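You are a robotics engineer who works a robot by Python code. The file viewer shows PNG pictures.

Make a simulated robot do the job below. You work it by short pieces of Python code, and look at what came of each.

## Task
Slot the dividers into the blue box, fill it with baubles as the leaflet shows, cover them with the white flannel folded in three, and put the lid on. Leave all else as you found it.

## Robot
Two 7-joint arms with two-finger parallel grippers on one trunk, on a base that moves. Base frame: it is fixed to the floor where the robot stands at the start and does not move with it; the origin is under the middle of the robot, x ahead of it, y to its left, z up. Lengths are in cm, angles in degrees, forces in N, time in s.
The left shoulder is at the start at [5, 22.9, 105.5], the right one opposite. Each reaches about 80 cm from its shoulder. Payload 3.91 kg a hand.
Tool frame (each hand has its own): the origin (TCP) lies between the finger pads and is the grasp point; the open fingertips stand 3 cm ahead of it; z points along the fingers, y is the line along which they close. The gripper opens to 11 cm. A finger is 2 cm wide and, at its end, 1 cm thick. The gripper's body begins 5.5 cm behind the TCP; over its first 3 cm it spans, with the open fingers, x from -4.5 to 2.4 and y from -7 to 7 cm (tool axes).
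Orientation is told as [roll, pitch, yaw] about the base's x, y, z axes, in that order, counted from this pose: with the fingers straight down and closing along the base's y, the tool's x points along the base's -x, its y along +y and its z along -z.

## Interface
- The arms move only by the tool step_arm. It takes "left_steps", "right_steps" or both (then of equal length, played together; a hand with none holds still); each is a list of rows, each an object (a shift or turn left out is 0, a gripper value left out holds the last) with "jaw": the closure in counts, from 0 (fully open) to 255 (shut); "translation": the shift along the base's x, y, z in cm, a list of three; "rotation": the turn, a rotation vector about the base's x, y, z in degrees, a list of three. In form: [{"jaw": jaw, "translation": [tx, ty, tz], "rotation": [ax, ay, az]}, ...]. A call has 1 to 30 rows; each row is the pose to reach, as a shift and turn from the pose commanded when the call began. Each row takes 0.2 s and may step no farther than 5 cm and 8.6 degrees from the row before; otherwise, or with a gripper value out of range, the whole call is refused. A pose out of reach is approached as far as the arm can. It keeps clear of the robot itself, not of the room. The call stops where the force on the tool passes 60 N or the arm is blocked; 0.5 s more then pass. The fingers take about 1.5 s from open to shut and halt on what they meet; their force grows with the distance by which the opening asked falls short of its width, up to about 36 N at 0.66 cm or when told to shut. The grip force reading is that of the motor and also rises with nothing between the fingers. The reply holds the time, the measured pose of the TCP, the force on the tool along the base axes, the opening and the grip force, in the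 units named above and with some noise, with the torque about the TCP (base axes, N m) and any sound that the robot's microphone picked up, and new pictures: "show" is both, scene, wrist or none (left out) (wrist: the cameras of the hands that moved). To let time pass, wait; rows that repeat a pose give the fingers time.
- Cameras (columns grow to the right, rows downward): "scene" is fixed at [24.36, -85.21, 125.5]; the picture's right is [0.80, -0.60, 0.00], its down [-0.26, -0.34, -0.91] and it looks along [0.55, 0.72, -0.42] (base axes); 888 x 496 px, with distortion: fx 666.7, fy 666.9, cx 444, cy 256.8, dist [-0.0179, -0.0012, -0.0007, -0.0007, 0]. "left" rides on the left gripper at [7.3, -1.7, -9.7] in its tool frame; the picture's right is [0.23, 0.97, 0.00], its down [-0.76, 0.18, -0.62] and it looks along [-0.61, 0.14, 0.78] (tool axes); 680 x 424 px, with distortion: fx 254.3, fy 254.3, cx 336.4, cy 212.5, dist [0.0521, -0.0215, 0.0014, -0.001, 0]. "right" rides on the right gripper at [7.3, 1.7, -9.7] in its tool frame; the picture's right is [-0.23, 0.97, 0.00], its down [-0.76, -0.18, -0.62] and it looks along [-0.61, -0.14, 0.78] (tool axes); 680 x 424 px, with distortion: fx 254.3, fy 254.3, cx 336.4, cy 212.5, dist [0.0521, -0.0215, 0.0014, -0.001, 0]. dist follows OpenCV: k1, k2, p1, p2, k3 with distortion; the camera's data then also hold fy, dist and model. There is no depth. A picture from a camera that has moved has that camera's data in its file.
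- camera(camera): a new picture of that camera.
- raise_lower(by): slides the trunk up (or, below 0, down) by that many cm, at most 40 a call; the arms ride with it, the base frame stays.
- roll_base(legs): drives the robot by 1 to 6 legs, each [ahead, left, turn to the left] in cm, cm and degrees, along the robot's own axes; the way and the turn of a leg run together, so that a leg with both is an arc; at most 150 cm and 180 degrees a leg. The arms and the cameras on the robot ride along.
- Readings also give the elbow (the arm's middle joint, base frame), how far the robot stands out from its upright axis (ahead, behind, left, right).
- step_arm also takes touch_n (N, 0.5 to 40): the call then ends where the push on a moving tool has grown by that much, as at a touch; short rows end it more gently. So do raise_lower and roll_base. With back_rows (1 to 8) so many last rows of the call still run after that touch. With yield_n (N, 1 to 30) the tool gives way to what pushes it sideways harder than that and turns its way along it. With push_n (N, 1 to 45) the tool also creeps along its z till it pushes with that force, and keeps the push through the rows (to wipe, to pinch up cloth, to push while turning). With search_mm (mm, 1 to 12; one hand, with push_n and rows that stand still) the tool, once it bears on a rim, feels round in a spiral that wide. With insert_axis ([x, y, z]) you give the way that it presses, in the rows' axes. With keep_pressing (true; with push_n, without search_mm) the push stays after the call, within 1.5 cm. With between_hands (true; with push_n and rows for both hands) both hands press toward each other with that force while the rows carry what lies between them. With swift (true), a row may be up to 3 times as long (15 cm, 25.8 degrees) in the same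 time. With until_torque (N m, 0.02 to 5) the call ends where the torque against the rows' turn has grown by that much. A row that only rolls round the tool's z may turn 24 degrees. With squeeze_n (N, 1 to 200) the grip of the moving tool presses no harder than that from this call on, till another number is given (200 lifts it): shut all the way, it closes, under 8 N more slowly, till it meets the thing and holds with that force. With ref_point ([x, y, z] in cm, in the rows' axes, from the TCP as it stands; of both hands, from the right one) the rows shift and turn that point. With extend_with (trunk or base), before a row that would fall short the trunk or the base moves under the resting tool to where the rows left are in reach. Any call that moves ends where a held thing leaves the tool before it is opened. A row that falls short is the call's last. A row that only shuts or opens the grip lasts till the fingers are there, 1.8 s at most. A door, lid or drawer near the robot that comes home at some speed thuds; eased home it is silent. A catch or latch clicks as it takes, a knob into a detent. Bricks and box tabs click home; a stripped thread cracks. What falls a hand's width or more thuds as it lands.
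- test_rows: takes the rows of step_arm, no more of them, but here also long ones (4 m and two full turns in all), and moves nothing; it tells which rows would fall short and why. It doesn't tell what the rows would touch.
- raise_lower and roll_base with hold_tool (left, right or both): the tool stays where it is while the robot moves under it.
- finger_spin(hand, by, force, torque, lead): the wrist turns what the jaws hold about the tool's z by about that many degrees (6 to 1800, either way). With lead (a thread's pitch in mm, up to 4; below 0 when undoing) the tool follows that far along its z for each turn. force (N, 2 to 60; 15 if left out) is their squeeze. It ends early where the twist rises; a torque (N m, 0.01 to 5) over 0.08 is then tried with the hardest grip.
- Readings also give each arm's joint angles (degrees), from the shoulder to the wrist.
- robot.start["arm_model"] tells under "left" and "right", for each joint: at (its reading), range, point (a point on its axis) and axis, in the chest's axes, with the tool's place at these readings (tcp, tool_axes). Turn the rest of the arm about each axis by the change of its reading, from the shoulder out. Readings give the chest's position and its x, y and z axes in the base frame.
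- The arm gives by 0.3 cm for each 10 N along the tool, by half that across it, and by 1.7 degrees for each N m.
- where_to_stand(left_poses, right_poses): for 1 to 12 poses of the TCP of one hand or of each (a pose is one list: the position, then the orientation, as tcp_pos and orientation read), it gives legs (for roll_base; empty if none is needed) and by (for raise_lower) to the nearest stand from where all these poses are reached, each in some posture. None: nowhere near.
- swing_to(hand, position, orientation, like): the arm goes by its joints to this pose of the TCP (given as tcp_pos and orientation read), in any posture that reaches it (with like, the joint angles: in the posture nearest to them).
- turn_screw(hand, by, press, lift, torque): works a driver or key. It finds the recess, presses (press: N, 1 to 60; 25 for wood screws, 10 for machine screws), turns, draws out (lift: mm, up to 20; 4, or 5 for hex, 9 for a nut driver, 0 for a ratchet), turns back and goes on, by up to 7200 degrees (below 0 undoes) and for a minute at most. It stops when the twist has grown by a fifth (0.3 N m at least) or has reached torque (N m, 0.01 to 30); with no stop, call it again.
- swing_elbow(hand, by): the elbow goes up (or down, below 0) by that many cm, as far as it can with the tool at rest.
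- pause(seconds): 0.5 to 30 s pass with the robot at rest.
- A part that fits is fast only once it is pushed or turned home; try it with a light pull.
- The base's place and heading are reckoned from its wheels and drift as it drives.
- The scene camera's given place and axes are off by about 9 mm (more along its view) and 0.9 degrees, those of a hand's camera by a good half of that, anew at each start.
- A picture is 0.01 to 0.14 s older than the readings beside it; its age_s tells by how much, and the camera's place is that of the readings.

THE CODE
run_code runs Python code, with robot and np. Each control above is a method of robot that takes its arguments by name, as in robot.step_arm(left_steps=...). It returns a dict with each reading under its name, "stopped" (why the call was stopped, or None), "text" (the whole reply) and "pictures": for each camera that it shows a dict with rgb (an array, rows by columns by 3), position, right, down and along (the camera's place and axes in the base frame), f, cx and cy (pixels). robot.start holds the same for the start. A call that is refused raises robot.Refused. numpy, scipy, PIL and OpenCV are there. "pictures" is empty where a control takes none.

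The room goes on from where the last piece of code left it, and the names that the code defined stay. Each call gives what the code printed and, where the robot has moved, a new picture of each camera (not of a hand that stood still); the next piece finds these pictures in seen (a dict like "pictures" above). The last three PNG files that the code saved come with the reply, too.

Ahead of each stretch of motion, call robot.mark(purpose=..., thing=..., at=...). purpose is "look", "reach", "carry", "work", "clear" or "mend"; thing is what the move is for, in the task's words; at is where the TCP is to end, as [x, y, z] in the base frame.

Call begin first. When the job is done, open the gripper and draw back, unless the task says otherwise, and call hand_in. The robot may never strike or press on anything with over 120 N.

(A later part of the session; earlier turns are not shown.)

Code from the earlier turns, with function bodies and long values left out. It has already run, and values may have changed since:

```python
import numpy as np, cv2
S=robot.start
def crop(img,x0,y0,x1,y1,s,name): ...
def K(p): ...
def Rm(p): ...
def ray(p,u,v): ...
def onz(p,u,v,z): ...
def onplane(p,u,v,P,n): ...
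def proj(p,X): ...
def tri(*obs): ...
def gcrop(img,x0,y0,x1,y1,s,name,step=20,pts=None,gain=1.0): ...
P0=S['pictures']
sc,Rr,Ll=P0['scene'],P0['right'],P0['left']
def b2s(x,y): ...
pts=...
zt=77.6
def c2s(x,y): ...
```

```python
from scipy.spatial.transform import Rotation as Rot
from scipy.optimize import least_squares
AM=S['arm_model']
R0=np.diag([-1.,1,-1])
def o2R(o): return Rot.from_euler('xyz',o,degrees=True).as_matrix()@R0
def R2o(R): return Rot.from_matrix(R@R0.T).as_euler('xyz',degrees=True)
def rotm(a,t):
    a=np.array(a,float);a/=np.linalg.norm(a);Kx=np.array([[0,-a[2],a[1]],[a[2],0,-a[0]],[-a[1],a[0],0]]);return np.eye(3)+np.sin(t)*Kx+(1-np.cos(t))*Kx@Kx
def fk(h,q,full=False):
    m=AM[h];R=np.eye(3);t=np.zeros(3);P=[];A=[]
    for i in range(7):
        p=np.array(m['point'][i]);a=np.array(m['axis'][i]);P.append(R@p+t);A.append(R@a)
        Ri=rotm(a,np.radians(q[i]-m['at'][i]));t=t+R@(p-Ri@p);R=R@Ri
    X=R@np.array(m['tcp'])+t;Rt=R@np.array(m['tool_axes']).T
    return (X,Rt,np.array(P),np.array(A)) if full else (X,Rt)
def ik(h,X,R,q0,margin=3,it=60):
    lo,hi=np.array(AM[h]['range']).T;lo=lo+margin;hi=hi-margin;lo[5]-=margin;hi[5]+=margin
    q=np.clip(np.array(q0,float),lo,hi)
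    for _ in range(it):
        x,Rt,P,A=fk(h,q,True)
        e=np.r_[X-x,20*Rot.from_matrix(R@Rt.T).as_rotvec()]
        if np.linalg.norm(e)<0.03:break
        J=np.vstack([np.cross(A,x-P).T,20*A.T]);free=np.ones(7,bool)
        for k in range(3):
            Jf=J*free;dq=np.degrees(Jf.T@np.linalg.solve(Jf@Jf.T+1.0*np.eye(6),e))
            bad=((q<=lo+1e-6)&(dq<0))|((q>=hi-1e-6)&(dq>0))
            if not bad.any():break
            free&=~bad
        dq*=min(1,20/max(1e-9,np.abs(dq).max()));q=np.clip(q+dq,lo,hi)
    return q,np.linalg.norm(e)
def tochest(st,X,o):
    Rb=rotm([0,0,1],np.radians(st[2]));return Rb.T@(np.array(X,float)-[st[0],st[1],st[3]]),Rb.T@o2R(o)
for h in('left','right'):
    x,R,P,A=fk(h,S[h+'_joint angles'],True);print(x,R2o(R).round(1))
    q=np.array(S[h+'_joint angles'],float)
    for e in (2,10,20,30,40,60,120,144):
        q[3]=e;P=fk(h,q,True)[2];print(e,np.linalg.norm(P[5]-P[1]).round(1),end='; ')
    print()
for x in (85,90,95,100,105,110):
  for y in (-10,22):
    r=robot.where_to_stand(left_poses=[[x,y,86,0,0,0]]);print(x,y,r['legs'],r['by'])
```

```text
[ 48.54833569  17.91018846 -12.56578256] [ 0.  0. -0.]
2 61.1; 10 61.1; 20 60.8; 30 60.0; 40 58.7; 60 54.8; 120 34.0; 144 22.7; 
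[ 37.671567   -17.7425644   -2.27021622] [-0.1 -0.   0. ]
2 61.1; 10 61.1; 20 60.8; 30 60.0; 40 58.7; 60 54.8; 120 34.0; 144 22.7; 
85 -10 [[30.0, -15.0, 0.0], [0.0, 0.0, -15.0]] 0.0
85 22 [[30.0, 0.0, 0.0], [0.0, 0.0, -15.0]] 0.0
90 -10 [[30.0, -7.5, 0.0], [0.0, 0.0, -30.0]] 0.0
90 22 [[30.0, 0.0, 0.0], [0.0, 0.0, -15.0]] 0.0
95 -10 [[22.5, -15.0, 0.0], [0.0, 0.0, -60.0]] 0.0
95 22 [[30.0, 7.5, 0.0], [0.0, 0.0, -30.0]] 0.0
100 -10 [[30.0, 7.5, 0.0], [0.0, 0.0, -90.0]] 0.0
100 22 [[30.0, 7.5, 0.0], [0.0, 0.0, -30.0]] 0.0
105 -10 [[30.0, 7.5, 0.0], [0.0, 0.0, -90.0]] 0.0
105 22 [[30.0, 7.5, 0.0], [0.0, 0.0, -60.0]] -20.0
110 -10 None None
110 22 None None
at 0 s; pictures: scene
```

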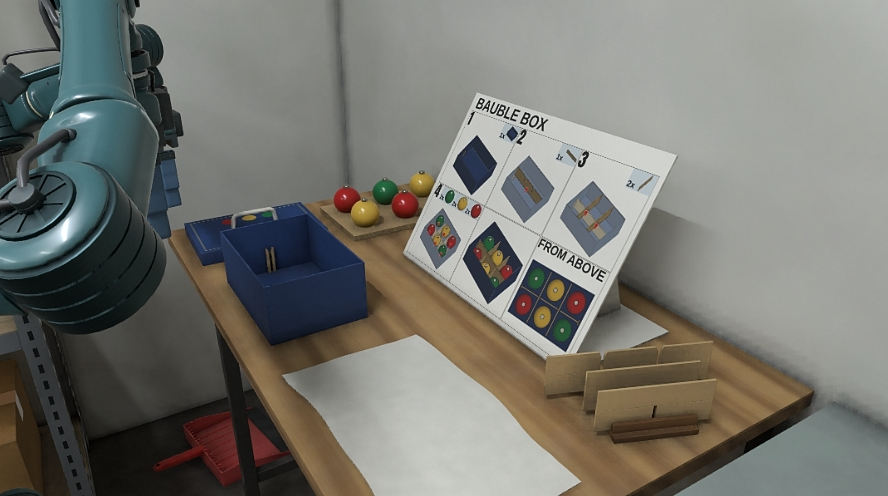

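```python
def snap(c,n=6):
    rs=[robot.camera(camera=c) for _ in range(n)]
    ps=[r['pictures'][c] for r in rs]
    p=dict(ps[0]);p['rgb']=np.mean([q['rgb'].astype(float) for q in ps],0).round().astype(np.uint8)
    for k in('position','right','down','along'):p[k]=np.mean([q[k] for q in ps],0)
    U,_,Vt=np.linalg.svd(Rm(p));R=U@Vt;p['right'],p['down'],p['along']=R
    p['cam']=c;p['sd']=np.std([q['position'] for q in ps],0);p['r']={k:v for k,v in rs[-1].items() if k!='pictures'}
    return p
V={}
for c in('scene','left','right'):
    V[c+'0']=snap(c,8);print(c,V[c+'0']['position'],V[c+'0']['sd'])
print(V['right0']['r'])
st=(23,-16,0,105.5)
def chain(h,st,poses,q,verbose=True):
    X0=None
    for X,o in poses:
        x,R=tochest(st,X,o);q,e=ik(h,x,R,q,it=150);P=fk(h,q,True)[2]
        el=rotm([0,0,1],np.radians(st[2]))@P[3]+[st[0],st[1],st[3]]
        if verbose:print(X,o,q.round(0),round(e,2),'elbow',el.round(0))
    return q
q=chain('right',st,[([72,-42,100],[0,0,-20]),([81,-46.5,92],[0,0,-28]),([81,-46.5,84.5],[0,0,-28]),([70,-35,96],[0,0,-50]),([59,-2,96],[0,0,-96]),([59,-2,84],[0,0,-96])],S['right_joint angles'])
q=chain('right',st,[([81,-46.5,84.5],[0,0,-28]),([70,-35,96],[0,0,20]),([59,-2,96],[0,0,84]),([59,-2,84],[0,0,84]),([59,-2,84],[0,0,-6])],S['right_joint angles'])
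q=chain('left',st,[([70,12,98],[0,0,-30]),([62,22,100],[0,-15,-90])],S['left_joint angles'])
gcrop(V['scene0'],210,200,380,350,8,'a.png',gain=1.7,step=10)
gcrop(V['scene0'],535,330,725,450,7,'b.png',gain=1.1,step=10)
```

```text
scene [ 24.36 -85.21 125.5 ] [0. 0. 0.]
left [ 41.31  16.3  102.55] [0.00000000e+00 0.00000000e+00 1.42108547e-14]
right [ 30.25 -16.03 112.99] [0. 0. 0.]
{'stopped': None, 'text': 'taken', 'taken': ''}
[72, -42, 100] [0, 0, -20] [  92.   46.  -69.   90.  -88.  113. -116.] 0.0 elbow [ 51. -60. 107.]
[81, -46.5, 92] [0, 0, -28] [  87.   39.  -73.   64.  -99.  103. -128.] 0.0 elbow [ 53. -57. 105.]
[81, -46.5, 84.5] [0, 0, -28] [  80.   39.  -75.   65. -101.   95. -128.] 0.01 elbow [ 53. -57. 101.]
[70, -35, 96] [0, 0, -50] [ 86.  40. -68.  98. -90. 110. -73.] 0.0 elbow [ 53. -57. 105.]
[59, -2, 96] [0, 0, -96] [ 92. -11. -75.  81. -90. 105.   8.] 0.0 elbow [ 58. -31. 107.]
[59, -2, 84] [0, 0, -96] [  81.   -9.  -85.   83. -100.   95.    8.] 0.0 elbow [ 58. -32. 101.]
[81, -46.5, 84.5] [0, 0, -28] [  79.   39.  -74.   65. -101.   95. -128.] 0.01 elbow [ 53. -57. 101.]
[70, -35, 96] [0, 0, 20] [  88.   41.  -70.   97.  -89.  109. -143.] 0.0 elbow [ 53. -58. 105.]
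[59, -2, 96] [0, 0, 84] [  98.   -8.  -81.   82.  -82.   98. -169.] 1.61 elbow [ 58. -33. 110.]
[59, -2, 84] [0, 0, 84] [  94.   -9.  -99.   84.  -86.   81. -169.] 0.85 elbow [ 58. -32. 107.]
[59, -2, 84] [0, 0, -6] [  96.  -10. -100.   83.  -83.   80.  -82.] 0.01 elbow [ 58. -32. 108.]
[70, 12, 98] [0, 0, -30] [  84.   50.  -61.   96.   89. -115.   14.] 0.0 elbow [ 49.  30. 104.]
[62, 22, 100] [0, -15, -90] [  76.   76.  -50.  102.  107. -110.  -59.] 0.0 elbow [ 37.  37. 105.]
at 0 s; pictures: a.png, b.png
```

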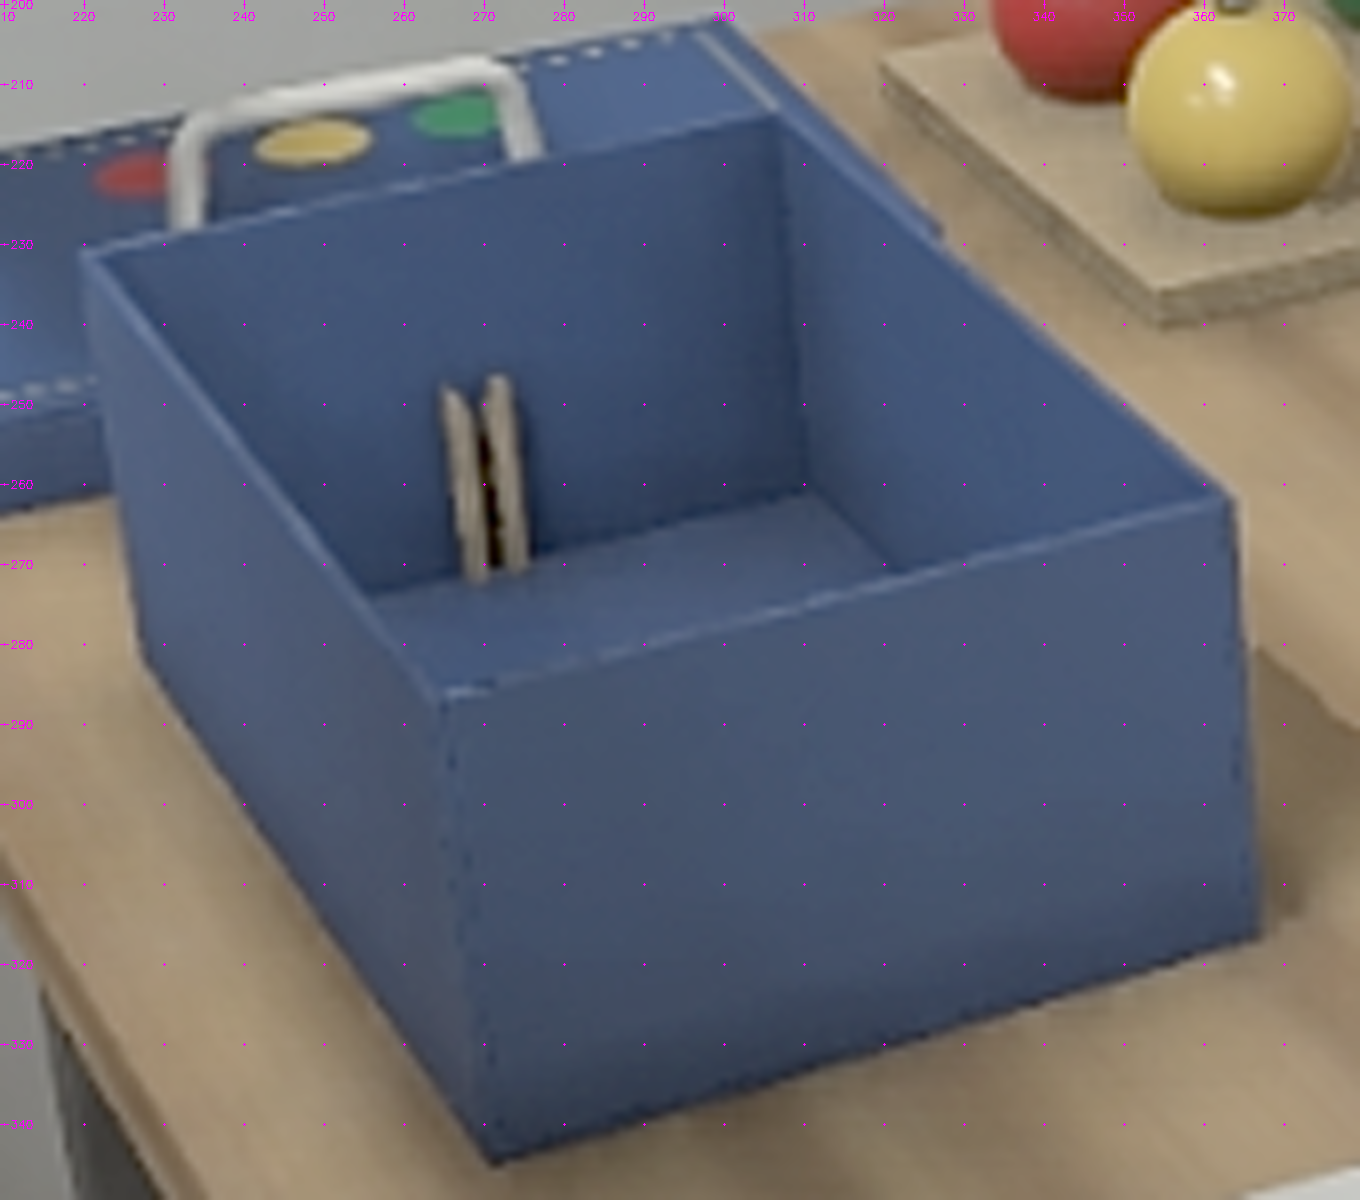

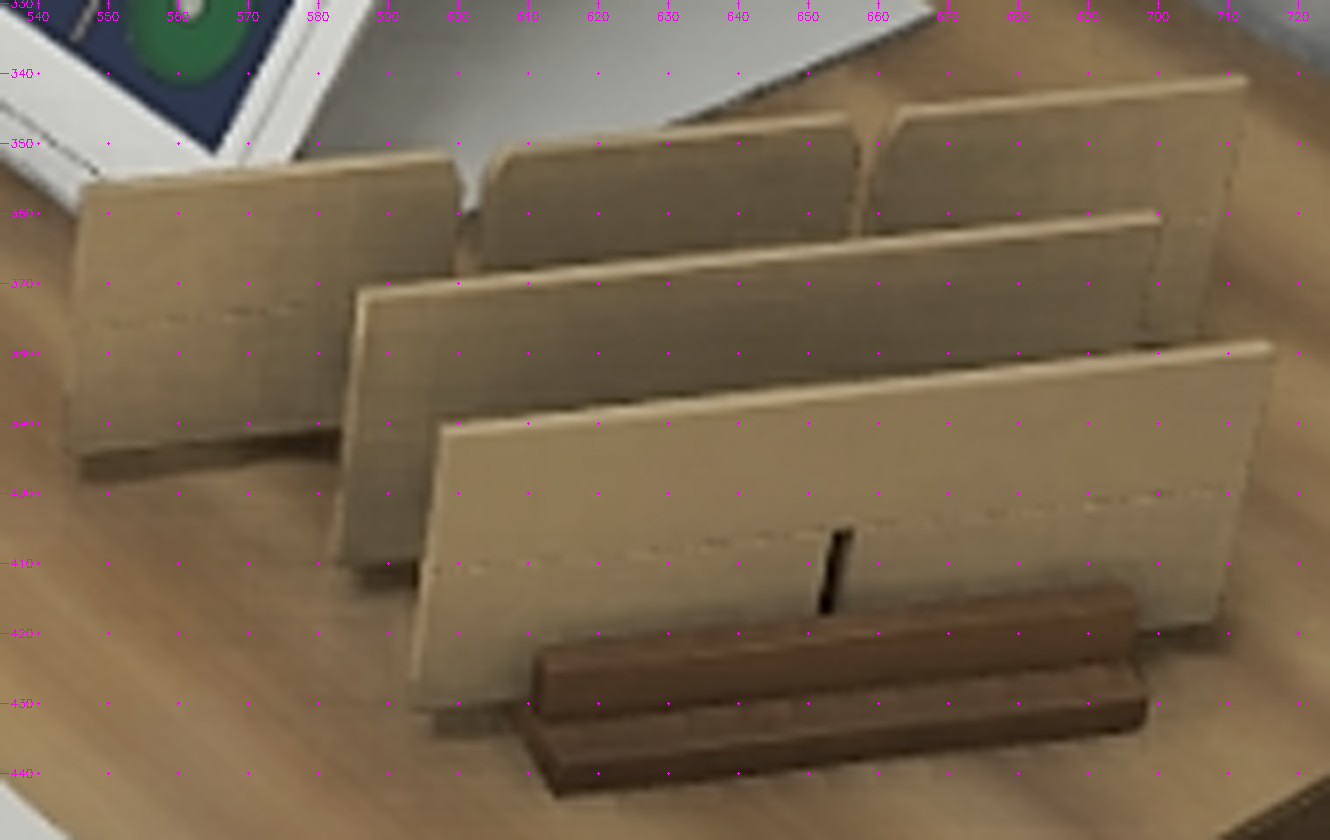

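```python
def show(r,keys=None):
    print('stopped:',r['stopped'])
    for l in r['text'].split('\n'):
        if keys is None or any(k in l for k in keys): print(' ',l)
robot.mark(purpose='reach',thing='long divider',at=[60.7,-33.7,103.2])
r=robot.roll_base(legs=[[23,-16,0]]);show(r);LAST=r
for c in('scene','left','right'): V[c+'1']=snap(c)
```

```text
stopped: None
  time: 2.2
  left_tcp_pos: [71.41, 1.61, 92.94]
  left_orientation: [0.0, 0.0, -0.1]
  left_ft_force: [-0.3, 0.1, 0.6]
  left_ft_torque: [-0.03, 0.0, 0.01]
  left_width: 11.03
  left_grasp_force: 0.0
  left_joint angles: [74.7, 34.1, -56.5, 94.6, 78.2, -115.2, 54.1]
  left_elbow: [53.68, 22.58, 99.64]
  right_tcp_pos: [60.46, -33.95, 103.13]
  right_orientation: [0.0, 0.0, -0.1]
  right_ft_force: [-0.2, -0.5, -0.1]
  right_ft_torque: [-0.01, -0.02, -0.01]
  right_width: 10.99
  right_grasp_force: 0.0
  right_joint angles: [96.3, 43.8, -64.6, 112.9, -73.0, 115.2, -106.1]
  right_elbow: [51.18, -59.22, 108.71]
  trunk travel left (down, up): [-27.5, 22.8]
  robot x, y, heading: [22.32, -16.33, 0.1]
  stands out: [53.3, 29.5, 46.3, 49.9]
  chest position: [22.88, -16.14, 105.39]
  chest axes: [[1.0, -0.0019, -0.0002], [0.0019, 1.0, 0.0002], [0.0002, -0.0002, 1.0]]
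at 2 s; pictures: scene, right, left
```

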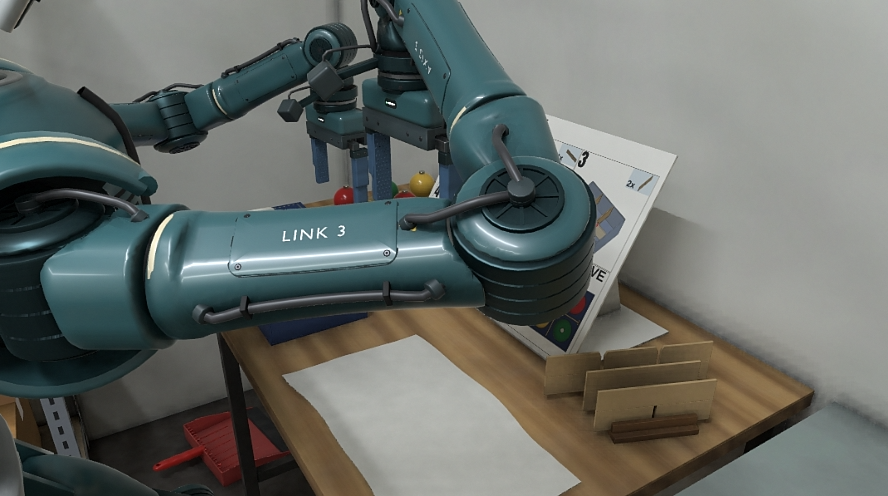

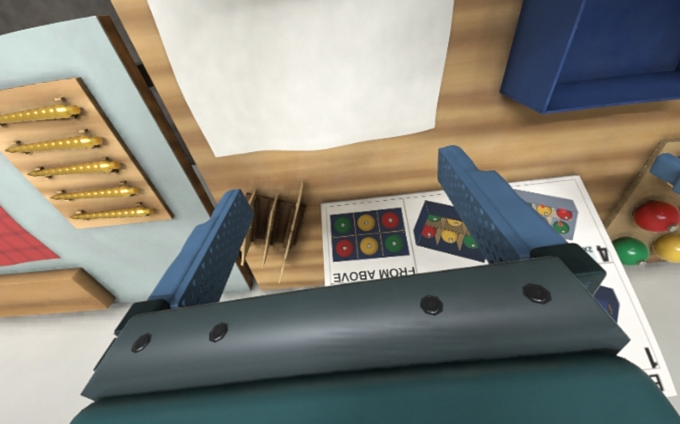

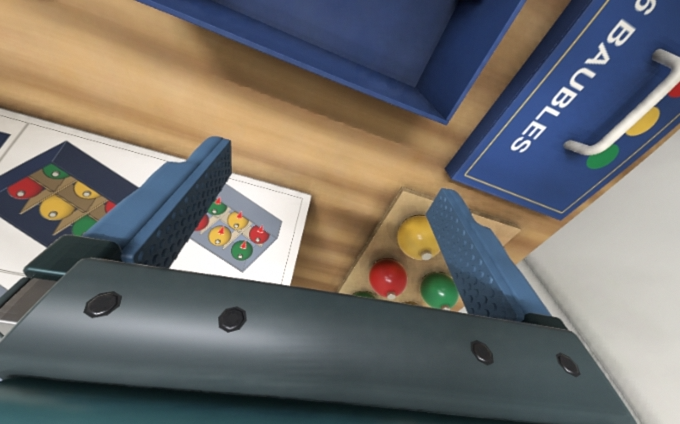

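```python
for c in('left','right'):
    print(V[c+'1']['position'],V[c+'1']['position']-V[c+'0']['position'],Rm(V[c+'1']).round(4),seen[c]['position'])
gcrop(V['right1'],200,120,440,300,6,'a.png',step=10)
gcrop(V['right1'],420,0,680,280,4,'b.png',step=20,gain=1.4)
gcrop(V['left1'],280,0,680,320,3,'c.png',step=20,gain=1.2)
```

```text
[ 64.07   0.   102.61] [ 22.76 -16.3    0.06] [[-2.274e-01  9.738e-01 -3.000e-04]
 [ 7.609e-01  1.779e-01  6.240e-01]
 [ 6.077e-01  1.416e-01 -7.815e-01]] [ 64.07  -0.   102.61]
[ 53.15 -32.33 112.99] [ 22.9 -16.3   0. ] [[ 2.286e-01  9.735e-01 -1.000e-04]
 [ 7.617e-01 -1.787e-01  6.228e-01]
 [ 6.063e-01 -1.425e-01 -7.824e-01]] [ 53.15 -32.33 112.99]
at 2 s; pictures: a.png, b.png, c.png
```

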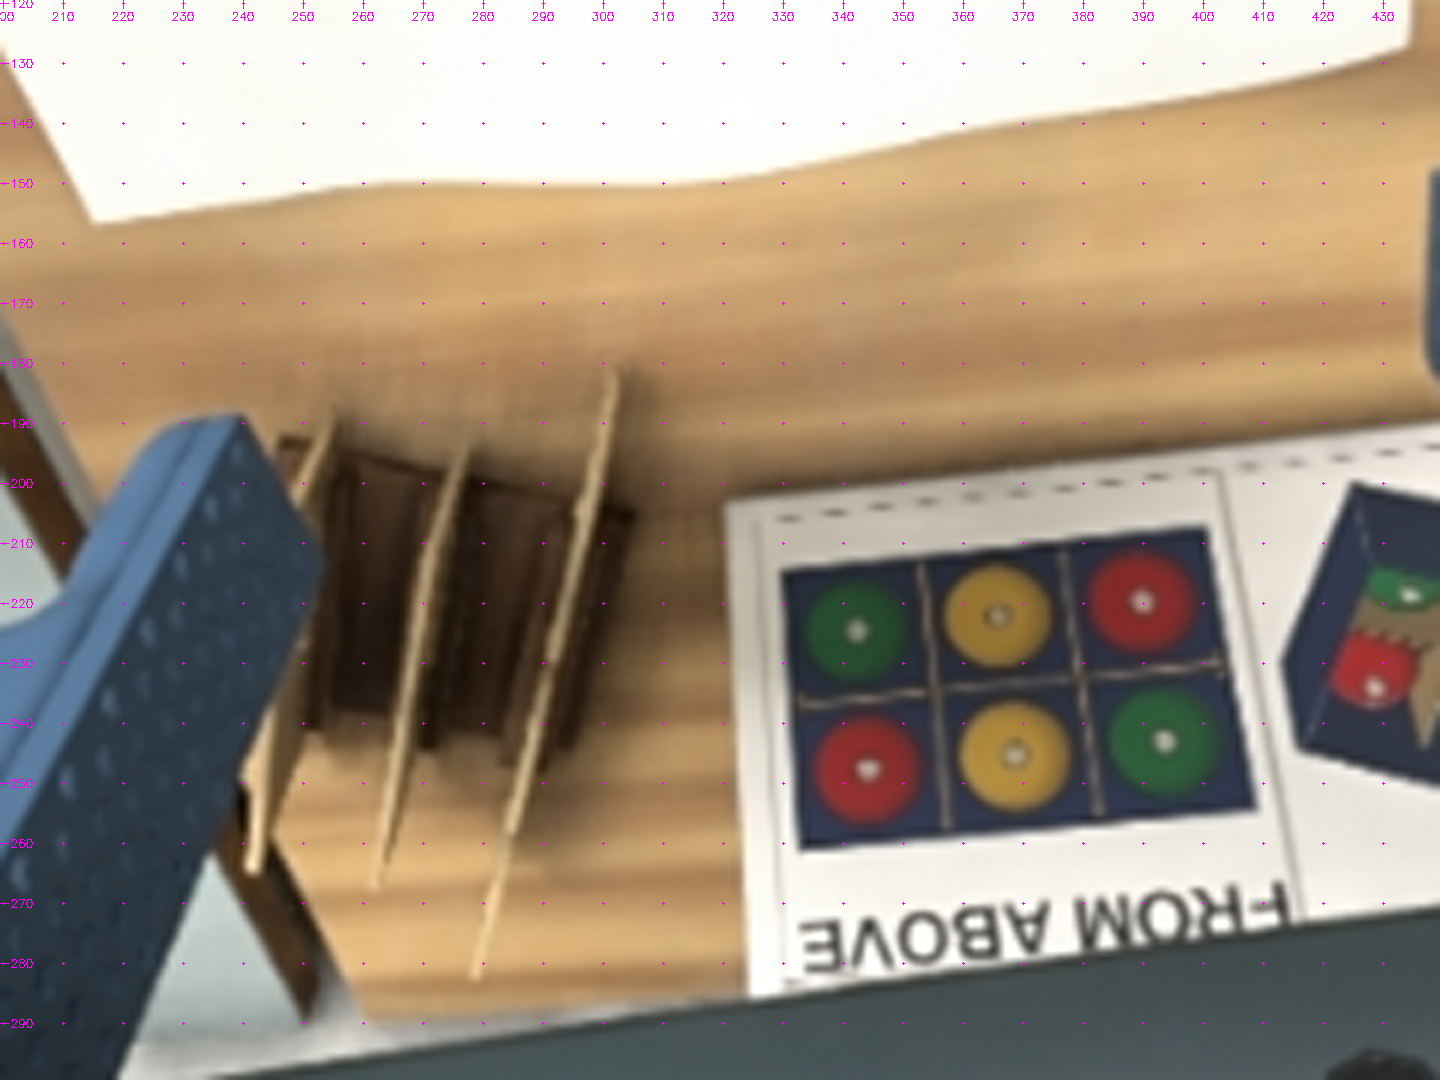

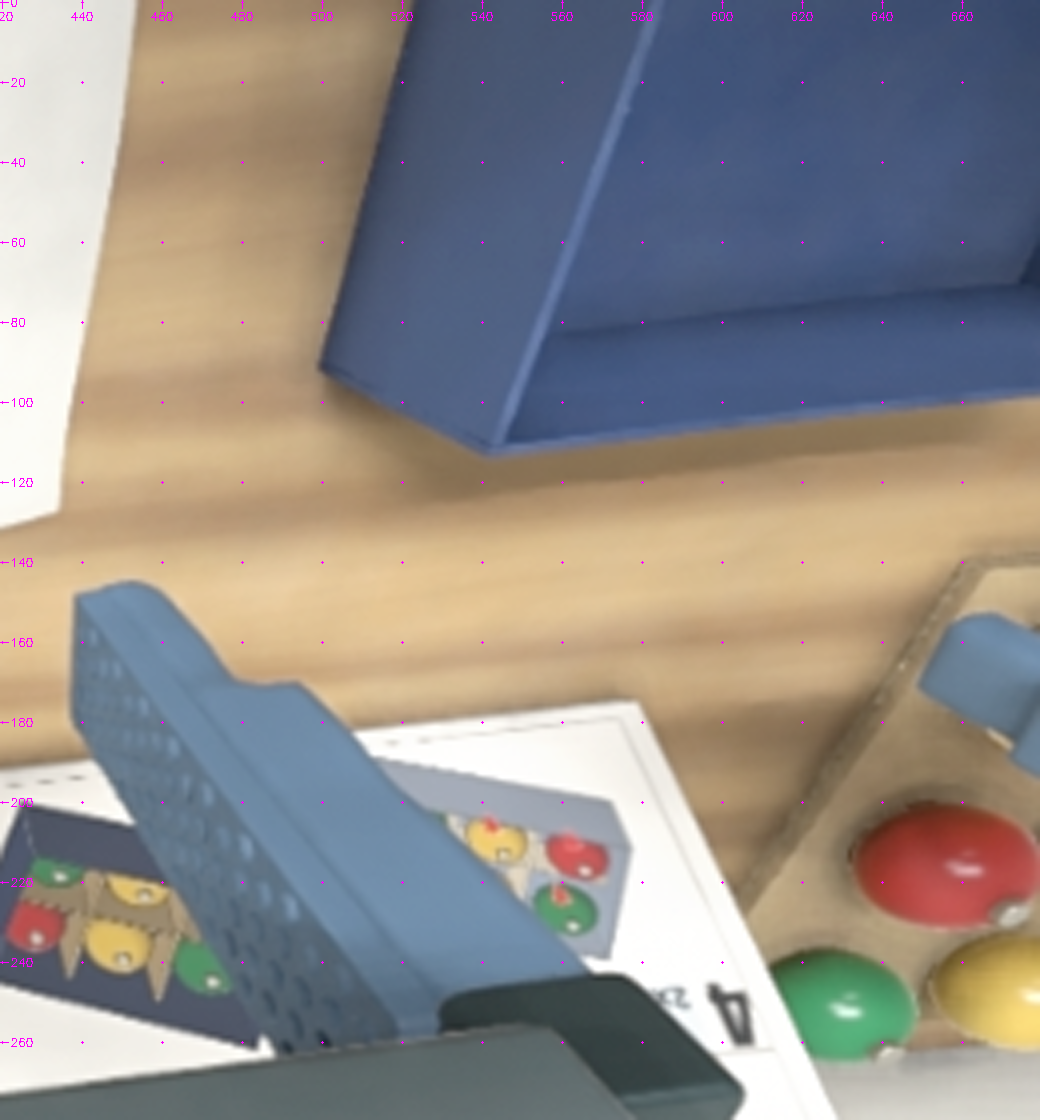

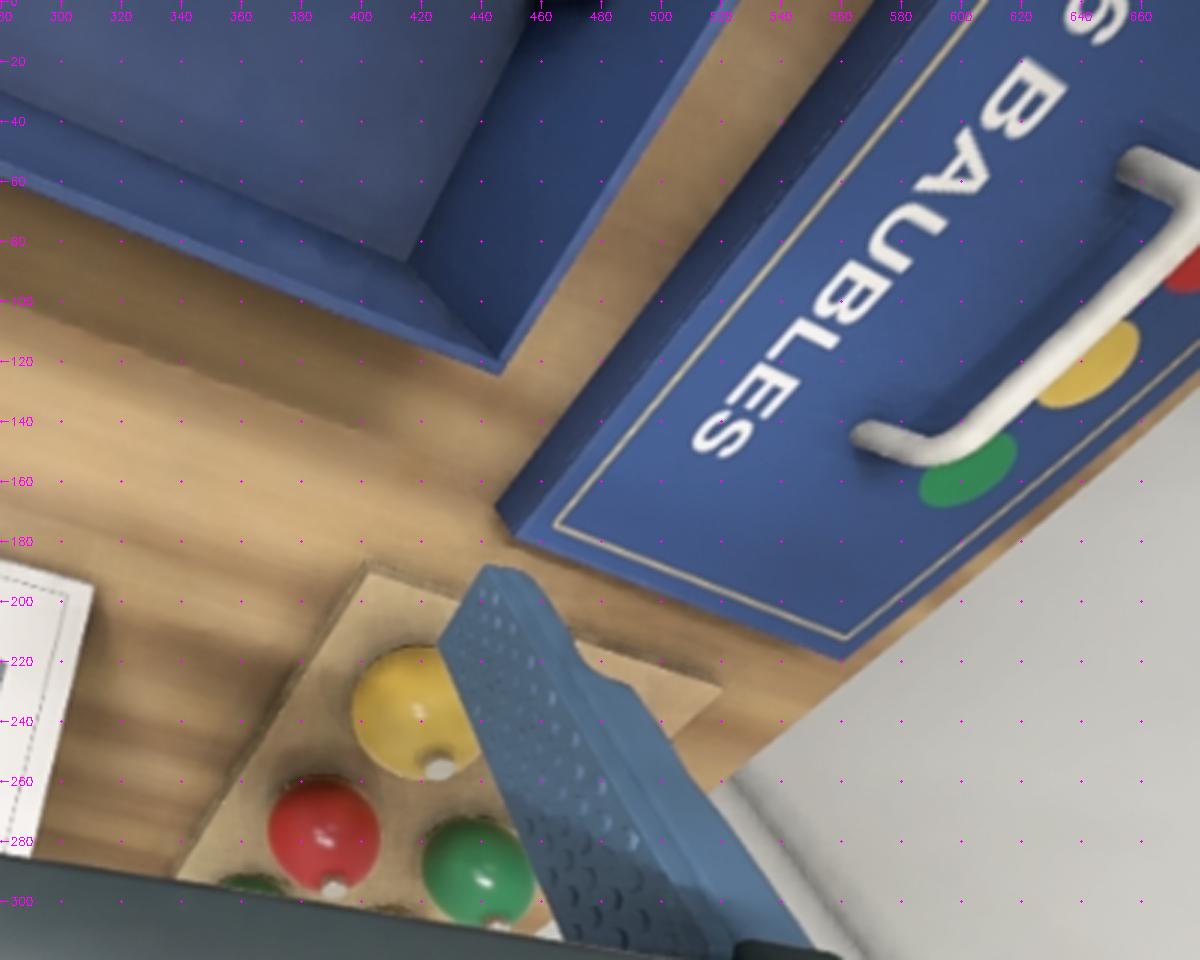

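```python
# bundle adjustment: camera mount errors, stand drift, free points and box model
OBS=[]  # (view, point name, u, v, sigma)
def add(view,sig=0.6,**kw):
    for k,uv in kw.items():
        OBS[:]=[o for o in OBS if not(o[0]==view and o[1]==k)]
        OBS.append((view,k,uv[0],uv[1],sig))
for k in V: V[k]['stand']=int(k[-1])
V['scene1']['stand']=0
STANDS={0:(0,0),1:(23,-16)}; CUR=1
add('scene0',bNLt=(219.6,230.9),bFLt=(307.4,213.25),bFRt=(363.9,261.25),bNRt=(264.6,286.75),bNRb=(271.25,345.4),bFRb=(367.4,316.5),bNLb=(227.1,281.5),
    cNL=(282.5,375.5),cFL=(416,334.7),cFR=(581,481.5),Lft=(712.3,340.7),Lnt=(546.3,356),Lnb=(544,394.7),s1ft=(700,360.2),s1nb=(583,410.5),s1nt=(586,371.3),s2nt=(597.8,390.7),s2ft=(716,378.8),s2nb=(593.7,431.5),
    lidNRb=(203.3,265),lidNRl=(205.5,250.2),lidFLl=(297,203.9),ydot=(248.7,217.3),leafL=(403,253.5),trayNLt=(319.5,207.6),trayNRt=(354.6,235.6),fg1=(561.8,330.2))
add('right0',bNRb=(393,169),bNLb=(535,153.5),bNRt=(404.5,200.5),bNLt=(578.3,184.3),bFRt=(400.5,268.5),cNL=(346.5,168),cFL=(352.5,249.5),lidNRb=(599,135.5),lidNRl=(615,147.5),lidFLl=(626,243.5))
add('left0',bNLb=(251,138.5),lidNRb=(331,148),lidNRl=(335.5,168),ydot=(381.5,256.3),lidFRl=(284.5,280.5),gdot=(369.3,272.5))
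add('right1',bFRb=(499.3,92),bFRt=(542.5,114),cFL=(434.3,127),cFR=(215,157),Lft=(278.8,282.3),Lnb=(302,181.5),s1ft=(262,267.5),s1nb=(277,194),s2ft=(241.8,265),s2nb=(255.5,189),leafL=(578.8,175),trayNRt=(663.5,141.7),fg1=(342.3,224.5))
add('left1',bFLt=(446.3,124.7),lidFRl=(464.7,174.3),lidFLl=(561.5,212.3),leafL=(310.7,194.7),trayNLt=(520.5,229),trayNRt=(402.5,190.8),gdot=(602,156.5))
def boxpt(b,name):
    cx,cy,yaw,W,L,H,zt=b
    a=np.radians(yaw);ex=np.array([np.cos(a),np.sin(a),0]);ey=np.array([-np.sin(a),np.cos(a),0])
    return np.array([cx,cy,zt+(H if name[3]=='t' else 0)])+ex*W/2*(1 if name[1]=='F' else -1)+ey*L/2*(1 if name[2]=='L' else -1)
PAR={'box':np.array([59,-2,-6.4,14,21,8.7,77.6])}
def corr(view,par):
    p=V[view] if isinstance(view,str) else view
    c=par.get('cam_'+p['cam'],np.zeros(6));R=Rm(p);pos=np.array(p['position'],float)+R.T@c[:3];R=Rot.from_rotvec(np.radians(c[3:])).as_matrix()@R
    if isinstance(view,str) and 'v_'+view in par:
        c=par['v_'+view];pos=pos+c[:3];R=R@Rot.from_rotvec(np.radians(c[3:])).as_matrix()
    s=p.get('stand',CUR)
    if s!=CUR:
        d=par.get('st_%d'%s,np.zeros(3));Rz=rotm([0,0,1],np.radians(d[2]));c0=np.array([*STANDS[s],0.])
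        pos=Rz@(pos-c0)+c0+[d[0],d[1],0];R=R@Rz.T
    q=dict(p);q['position']=pos;q['right'],q['down'],q['along']=R;return q
MODELS={}  # name -> (param key, func)
def getpt(par,k):
    if k in MODELS: return MODELS[k](par)
    if k[0]=='b' and len(k)==4: return boxpt(par['box'],k)
    return par['p_'+k]
EXTRA=[]; SIG={}
def ba(verbose=True):
    names=sorted({o[1] for o in OBS});views=sorted({o[0] for o in OBS})
    par=dict(PAR);pri={}
    for c,(a,b) in dict(scene=(0.7,0.6),left=(0.35,0.35),right=(0.35,0.35)).items():
        par.setdefault('cam_'+c,np.zeros(6));pri['cam_'+c]=np.array([a]*3+[b]*3)
    for v in views:
        if V[v]['cam']!='scene': par.setdefault('v_'+v,np.zeros(6));pri['v_'+v]=np.array([0.06]*3+[0.06]*3)
    for s in STANDS:
        if s!=CUR: par.setdefault('st_%d'%s,np.zeros(3));pri['st_%d'%s]=np.array([0.8,0.8,0.8])
    use=[]
    for k in names:
        ob=[o for o in OBS if o[1]==k]
        if k in MODELS or(k[0]=='b' and len(k)==4):use+=ob;continue
        if len(ob)<2:continue
        use+=ob
        if 'p_'+k not in par:par['p_'+k]=tri(*[(corr(o[0],par),o[2],o[3]) for o in ob])[0]
    keys=list(par);sz=[len(par[k]) for k in keys];ix=np.cumsum([0]+sz)
    un=lambda x:{k:x[ix[i]:ix[i+1]] for i,k in enumerate(keys)}
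    byv={v:[o for o in use if o[0]==v] for v in views};byv={v:o for v,o in byv.items() if o}
    def res(x,det=False):
        p=un(x);out=[];D=[]
        for v,ob in byv.items():
            e=proj(corr(v,p),[getpt(p,o[1]) for o in ob])-np.array([o[2:4] for o in ob])
            out.append((e/np.array([o[4] for o in ob])[:,None]).ravel());D+=[(v,o[1],ee) for o,ee in zip(ob,e)]
        if det:return D
        out+=[p[k]/s for k,s in pri.items()]+[np.atleast_1d(f(p)) for f in EXTRA]
        return np.concatenate(out)
    s=least_squares(res,np.concatenate([par[k] for k in keys]),loss='soft_l1',f_scale=2,max_nfev=25)
    PAR.update(un(s.x));C=np.linalg.pinv(s.jac.T@s.jac);SIG.update(un(np.sqrt(np.diag(C))))
    D=res(s.x,True);print('rms px',np.sqrt(np.mean([d[2]**2 for d in D])).round(2),[(d[0],d[1],d[2].round(1).tolist()) for d in D if np.abs(d[2]).max()>1.2])
    if verbose:
        for k in keys:
            if not k.startswith('v_') and (verbose is True or any(k.startswith(w) for w in verbose)):print(k,PAR[k].round(2),'+-',SIG[k].round(2))
np.set_printoptions(suppress=True,linewidth=170)
EXTRA.append(lambda p:[(p['p_'+k][2]-p['box'][6]-0.15)/0.15 for k in('cNL','cFL','cFR')]+[(p['p_lidNRb'][2]-p['box'][6])/0.1])
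ba()
```

```text
rms px 0.31 [('scene0', 'trayNRt', [0.2, 1.3])]
box [60.52 -1.61 -5.8  14.15 21.39  8.8  76.69] +- [0.28 0.32 0.3  0.12 0.18 0.09 0.38]
cam_scene [-0.52 -0.07 -0.31  0.43 -0.53 -0.22] +- [0.5  0.4  0.59 0.19 0.24 0.19]
cam_left [-0.12  0.12  0.36 -0.02  0.03  0.45] +- [0.31 0.27 0.31 0.28 0.25 0.25]
cam_right [-0.02 -0.06 -0.22 -0.06 -0.64 -0.06] +- [0.26 0.26 0.27 0.21 0.23 0.21]
st_0 [ 0.55 -0.52  0.32] +- [0.21 0.26 0.19]
p_Lft [ 90.56 -51.89  82.96] +- [0.45 0.36 0.37]
p_Lnb [ 72.87 -42.19  77.56] +- [0.34 0.3  0.39]
p_cFL [ 69.19 -21.23  76.78] +- [0.31 0.28 0.39]
p_cFR [ 66.27 -53.93  76.92] +- [0.33 0.35 0.38]
p_cNL [ 50.56 -18.82  76.7 ] +- [0.29 0.29 0.38]
p_fg1 [ 80.59 -37.28  81.05] +- [0.38 0.3  0.38]
p_gdot [69.64 27.46 79.11] +- [0.36 0.52 0.39]
p_leafL [82.13  0.88 77.2 ] +- [0.37 0.36 0.39]
p_lidFLl [76.43 29.1  78.98] +- [0.42 0.62 0.44]
p_lidFRl [74.49 15.9  79.04] +- [0.36 0.45 0.4 ]
p_lidNRb [53.57 18.04 76.69] +- [0.33 0.44 0.38]
p_lidNRl [54.59 18.81 78.91] +- [0.33 0.45 0.38]
p_s1ft [ 85.87 -53.33  82.92] +- [0.42 0.36 0.37]
p_s1nb [ 74.25 -46.99  77.59] +- [0.35 0.32 0.39]
p_s2ft [ 84.2  -56.43  82.92] +- [0.41 0.37 0.36]
p_s2nb [ 72.55 -50.07  77.5 ] +- [0.35 0.33 0.39]
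p_trayNLt [80.74 28.13 77.46] +- [0.49 0.71 0.51]
p_trayNRt [78.74 11.13 77.54] +- [0.38 0.43 0.42]
p_ydot [66.01 27.99 79.04] +- [0.38 0.54 0.41]
at 2 s; pictures: none, as the robot has not moved
```

```python
from scipy.spatial.transform import Slerp
CMD={'left':[np.array([71.35,1.62,92.94]),o2R([0,0,-0.05])],'right':[np.array([60.55,-34.0,103.2]),o2R([0,0,-0.05])]}
JAW={'left':0,'right':0}
def w2j(w): return int(np.clip(round(255*(1-w/11.0)),0,255))
def curve(h,wps,rad=6,start=None):
    s0=CMD[h] if start is None else start
    Pp=[np.array(s0[0],float)]+[np.array(w[0],float) for w in wps];Rs=[s0[1]]
    for w in wps: Rs.append(Rs[-1] if w[1] is None else (np.array(w[1]) if np.ndim(w[1])==2 else o2R(w[1])))
    n=len(Pp)-1;sl=Slerp(np.arange(n+1),Rot.from_matrix(np.array(Rs)));Pp=np.array(Pp)
    lin=lambda u:np.array([np.interp(u,np.arange(n+1),Pp[:,k]) for k in range(3)]).T
    u=np.linspace(0,n,n*100+1);X=lin(u);Ls=np.linalg.norm(np.diff(Pp,axis=0),axis=1)+1e-9
    for i in range(1,n):
        r=wps[i-1][2] if len(wps[i-1])>2 else rad
        a=min(.5,r/Ls[i-1]);b=min(.5,r/Ls[i]);m=(u>=i-a)&(u<=i+b)
        if r<=0:continue
        t=np.interp(u[m],[i-a,i,i+b],[0,.5,1])[:,None];X[m]=(1-t)**2*lin(np.array([i-a]))+2*t*(1-t)*Pp[i]+t**2*lin(np.array([i+b]))
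    return X,sl(u)
def plan(h,wps,v=4.0,w=7.5,n=None,rad=6,start=None):
    X,R=curve(h,wps,rad,start);ds=np.maximum(np.linalg.norm(np.diff(X,axis=0),axis=1)/v,np.degrees((R[1:]*R[:-1].inv()).magnitude())/w)+1e-9
    s=np.r_[0,np.cumsum(ds)];N=n or max(2,int(np.ceil(s[-1]+2)))
    k=np.arange(N)+.5;ramp=min(2.0,N/2);vel=np.minimum(1,np.minimum(k,N-k)/ramp);ss=np.cumsum(vel)/vel.sum()*s[-1]
    f=np.interp(ss,s,np.arange(len(s)));out=[]
    sl=Slerp(np.arange(len(s)),R)
    for ff in f: out.append((np.array([np.interp(ff,np.arange(len(s)),X[:,k]) for k in range(3)]),sl(min(ff,len(s)-1)).as_matrix()))
    return out
def torows(h,poses,jaw=None):
    X0,Rc=CMD[h];rows=[]
    for i,(X,R) in enumerate(poses):
        r={'translation':[float(a) for a in X-X0],'rotation':[float(a) for a in np.degrees(Rot.from_matrix(R@Rc.T).as_rotvec())]}
        j=jaw[i] if isinstance(jaw,(list,np.ndarray)) else jaw
        if j is not None:r['jaw']=int(j)
        rows.append(r)
    return rows
def brief(r,hs):
    print('t',r.get('time'),'stopped:',r['stopped'])
    for h in hs: print(' ',h,r[h+'_tcp_pos'],r[h+'_orientation'],'F',r[h+'_ft_force'],'T',r[h+'_ft_torque'],'w',r[h+'_width'],'g',r[h+'_grasp_force'],'q',r[h+'_joint angles'],'el',r[h+'_elbow'])
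    std=('time','left_','right_','trunk','robot x','stands out','chest')
    for l in r['text'].split('\n'):
        if l.strip() and not l.startswith(std):print('  >',l)
def play(P,J={},test=False,**kw):
    global LAST
    a={h+'_steps':torows(h,P[h],J.get(h)) for h in P}
    if test: 
        r=robot.test_rows(**a);print(r['text']);return r
    r=robot.step_arm(**a,**kw);LAST=r;brief(r,list(P))
    for h in P:
        m=np.array(r[h+'_tcp_pos']);
        if r['stopped'] or 'push_n' in kw or 'yield_n' in kw or np.linalg.norm(m-P[h][-1][0])>0.6: CMD[h]=[m,o2R(r[h+'_orientation'])];print('  (resynced',h,')')
        else: CMD[h]=[P[h][-1][0].copy(),P[h][-1][1].copy()]
    return r
def go(test=False,v=4.0,w=7.5,jaw={},kw={},rad=6,**wps):
    n=max(len(plan(h,wps[h],v,w,rad=rad)) for h in wps)
    P={h:plan(h,wps[h],v,w,n,rad) for h in wps}
    J={h:(jaw[h](n) if callable(jaw[h]) else jaw[h]) for h in jaw}
    if n>30 and not test:
        m=n//2
        sub=lambda j,a,b:j[a:b] if isinstance(j,list) else j
        r=play({h:P[h][:m] for h in P},{h:sub(J[h],0,m) for h in J},**kw)
        if r['stopped']:return r
        return play({h:P[h][m:] for h in P},{h:sub(J[h],m,n) for h in J},**kw)
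    return play(P,J,test,**kw)
def view(c,name,n=6):
    V[name]=snap(c,n);V[name]['stand']=CUR if c!='scene' else 0
    if c!='scene':V[name]['cmd']=[CMD[c][0].copy(),CMD[c][1].copy()]
    return V[name]
A=dict(right=[([74,-44,98],[0,0,-20]),([81.7,-47.05,90],[0,0,-28.7])],left=[([60,18,96],[0,-15,-90])])
go(test=True,**A)
```

```text
every row is in reach
at 2 s; pictures: scene
```

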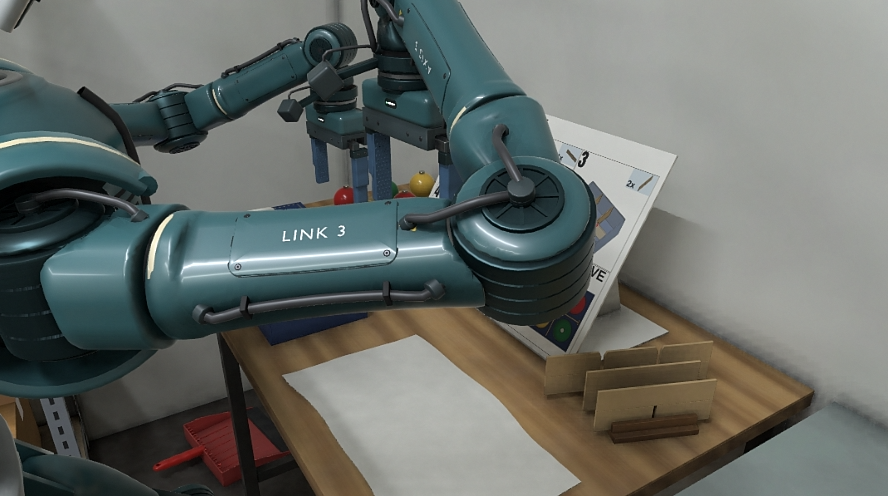

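```python
robot.mark(purpose='reach',thing='long divider',at=[81.7,-47.05,84.0])
r=go(jaw={'right':w2j(2.2)},**A)
view('right','right2');view('left','left2');view('scene','scene2')
gcrop(V['right2'],200,0,480,300,4,'a.png',step=10)
gcrop(V['left2'],200,100,480,300,5,'b.png',step=10,gain=1.5)
gcrop(V['scene2'],520,230,740,450,5,'c.png',step=10,gain=1.2)
```

```text
t 5.7 stopped: None
  right [81.68, -47.19, 89.84] [-0.1, 0.2, -28.5] F [0.2, -0.3, -0.5] T [-0.01, 0.03, 0.0] w 2.14 g 0.0 q [93.1, 38.2, -88.8, 60.9, -89.4, 94.2, -128.8] el [53.59, -56.94, 107.08]
  left [59.96, 18.07, 96.08] [0.1, -14.9, -89.9] F [-0.1, -0.5, 0.1] T [0.02, 0.0, -0.02] w 11.03 g 0.1 q [74.4, 79.7, -55.6, 113.1, 107.5, -99.9, -53.3] el [34.98, 37.09, 104.57]
  > left joints allow a turn about the tool's z of: [120.0, -220.0]
  > right joints allow a turn about the tool's z of: [300.0, -40.0]
at 6 s; pictures: scene, right, left, a.png, b.png, c.png
```

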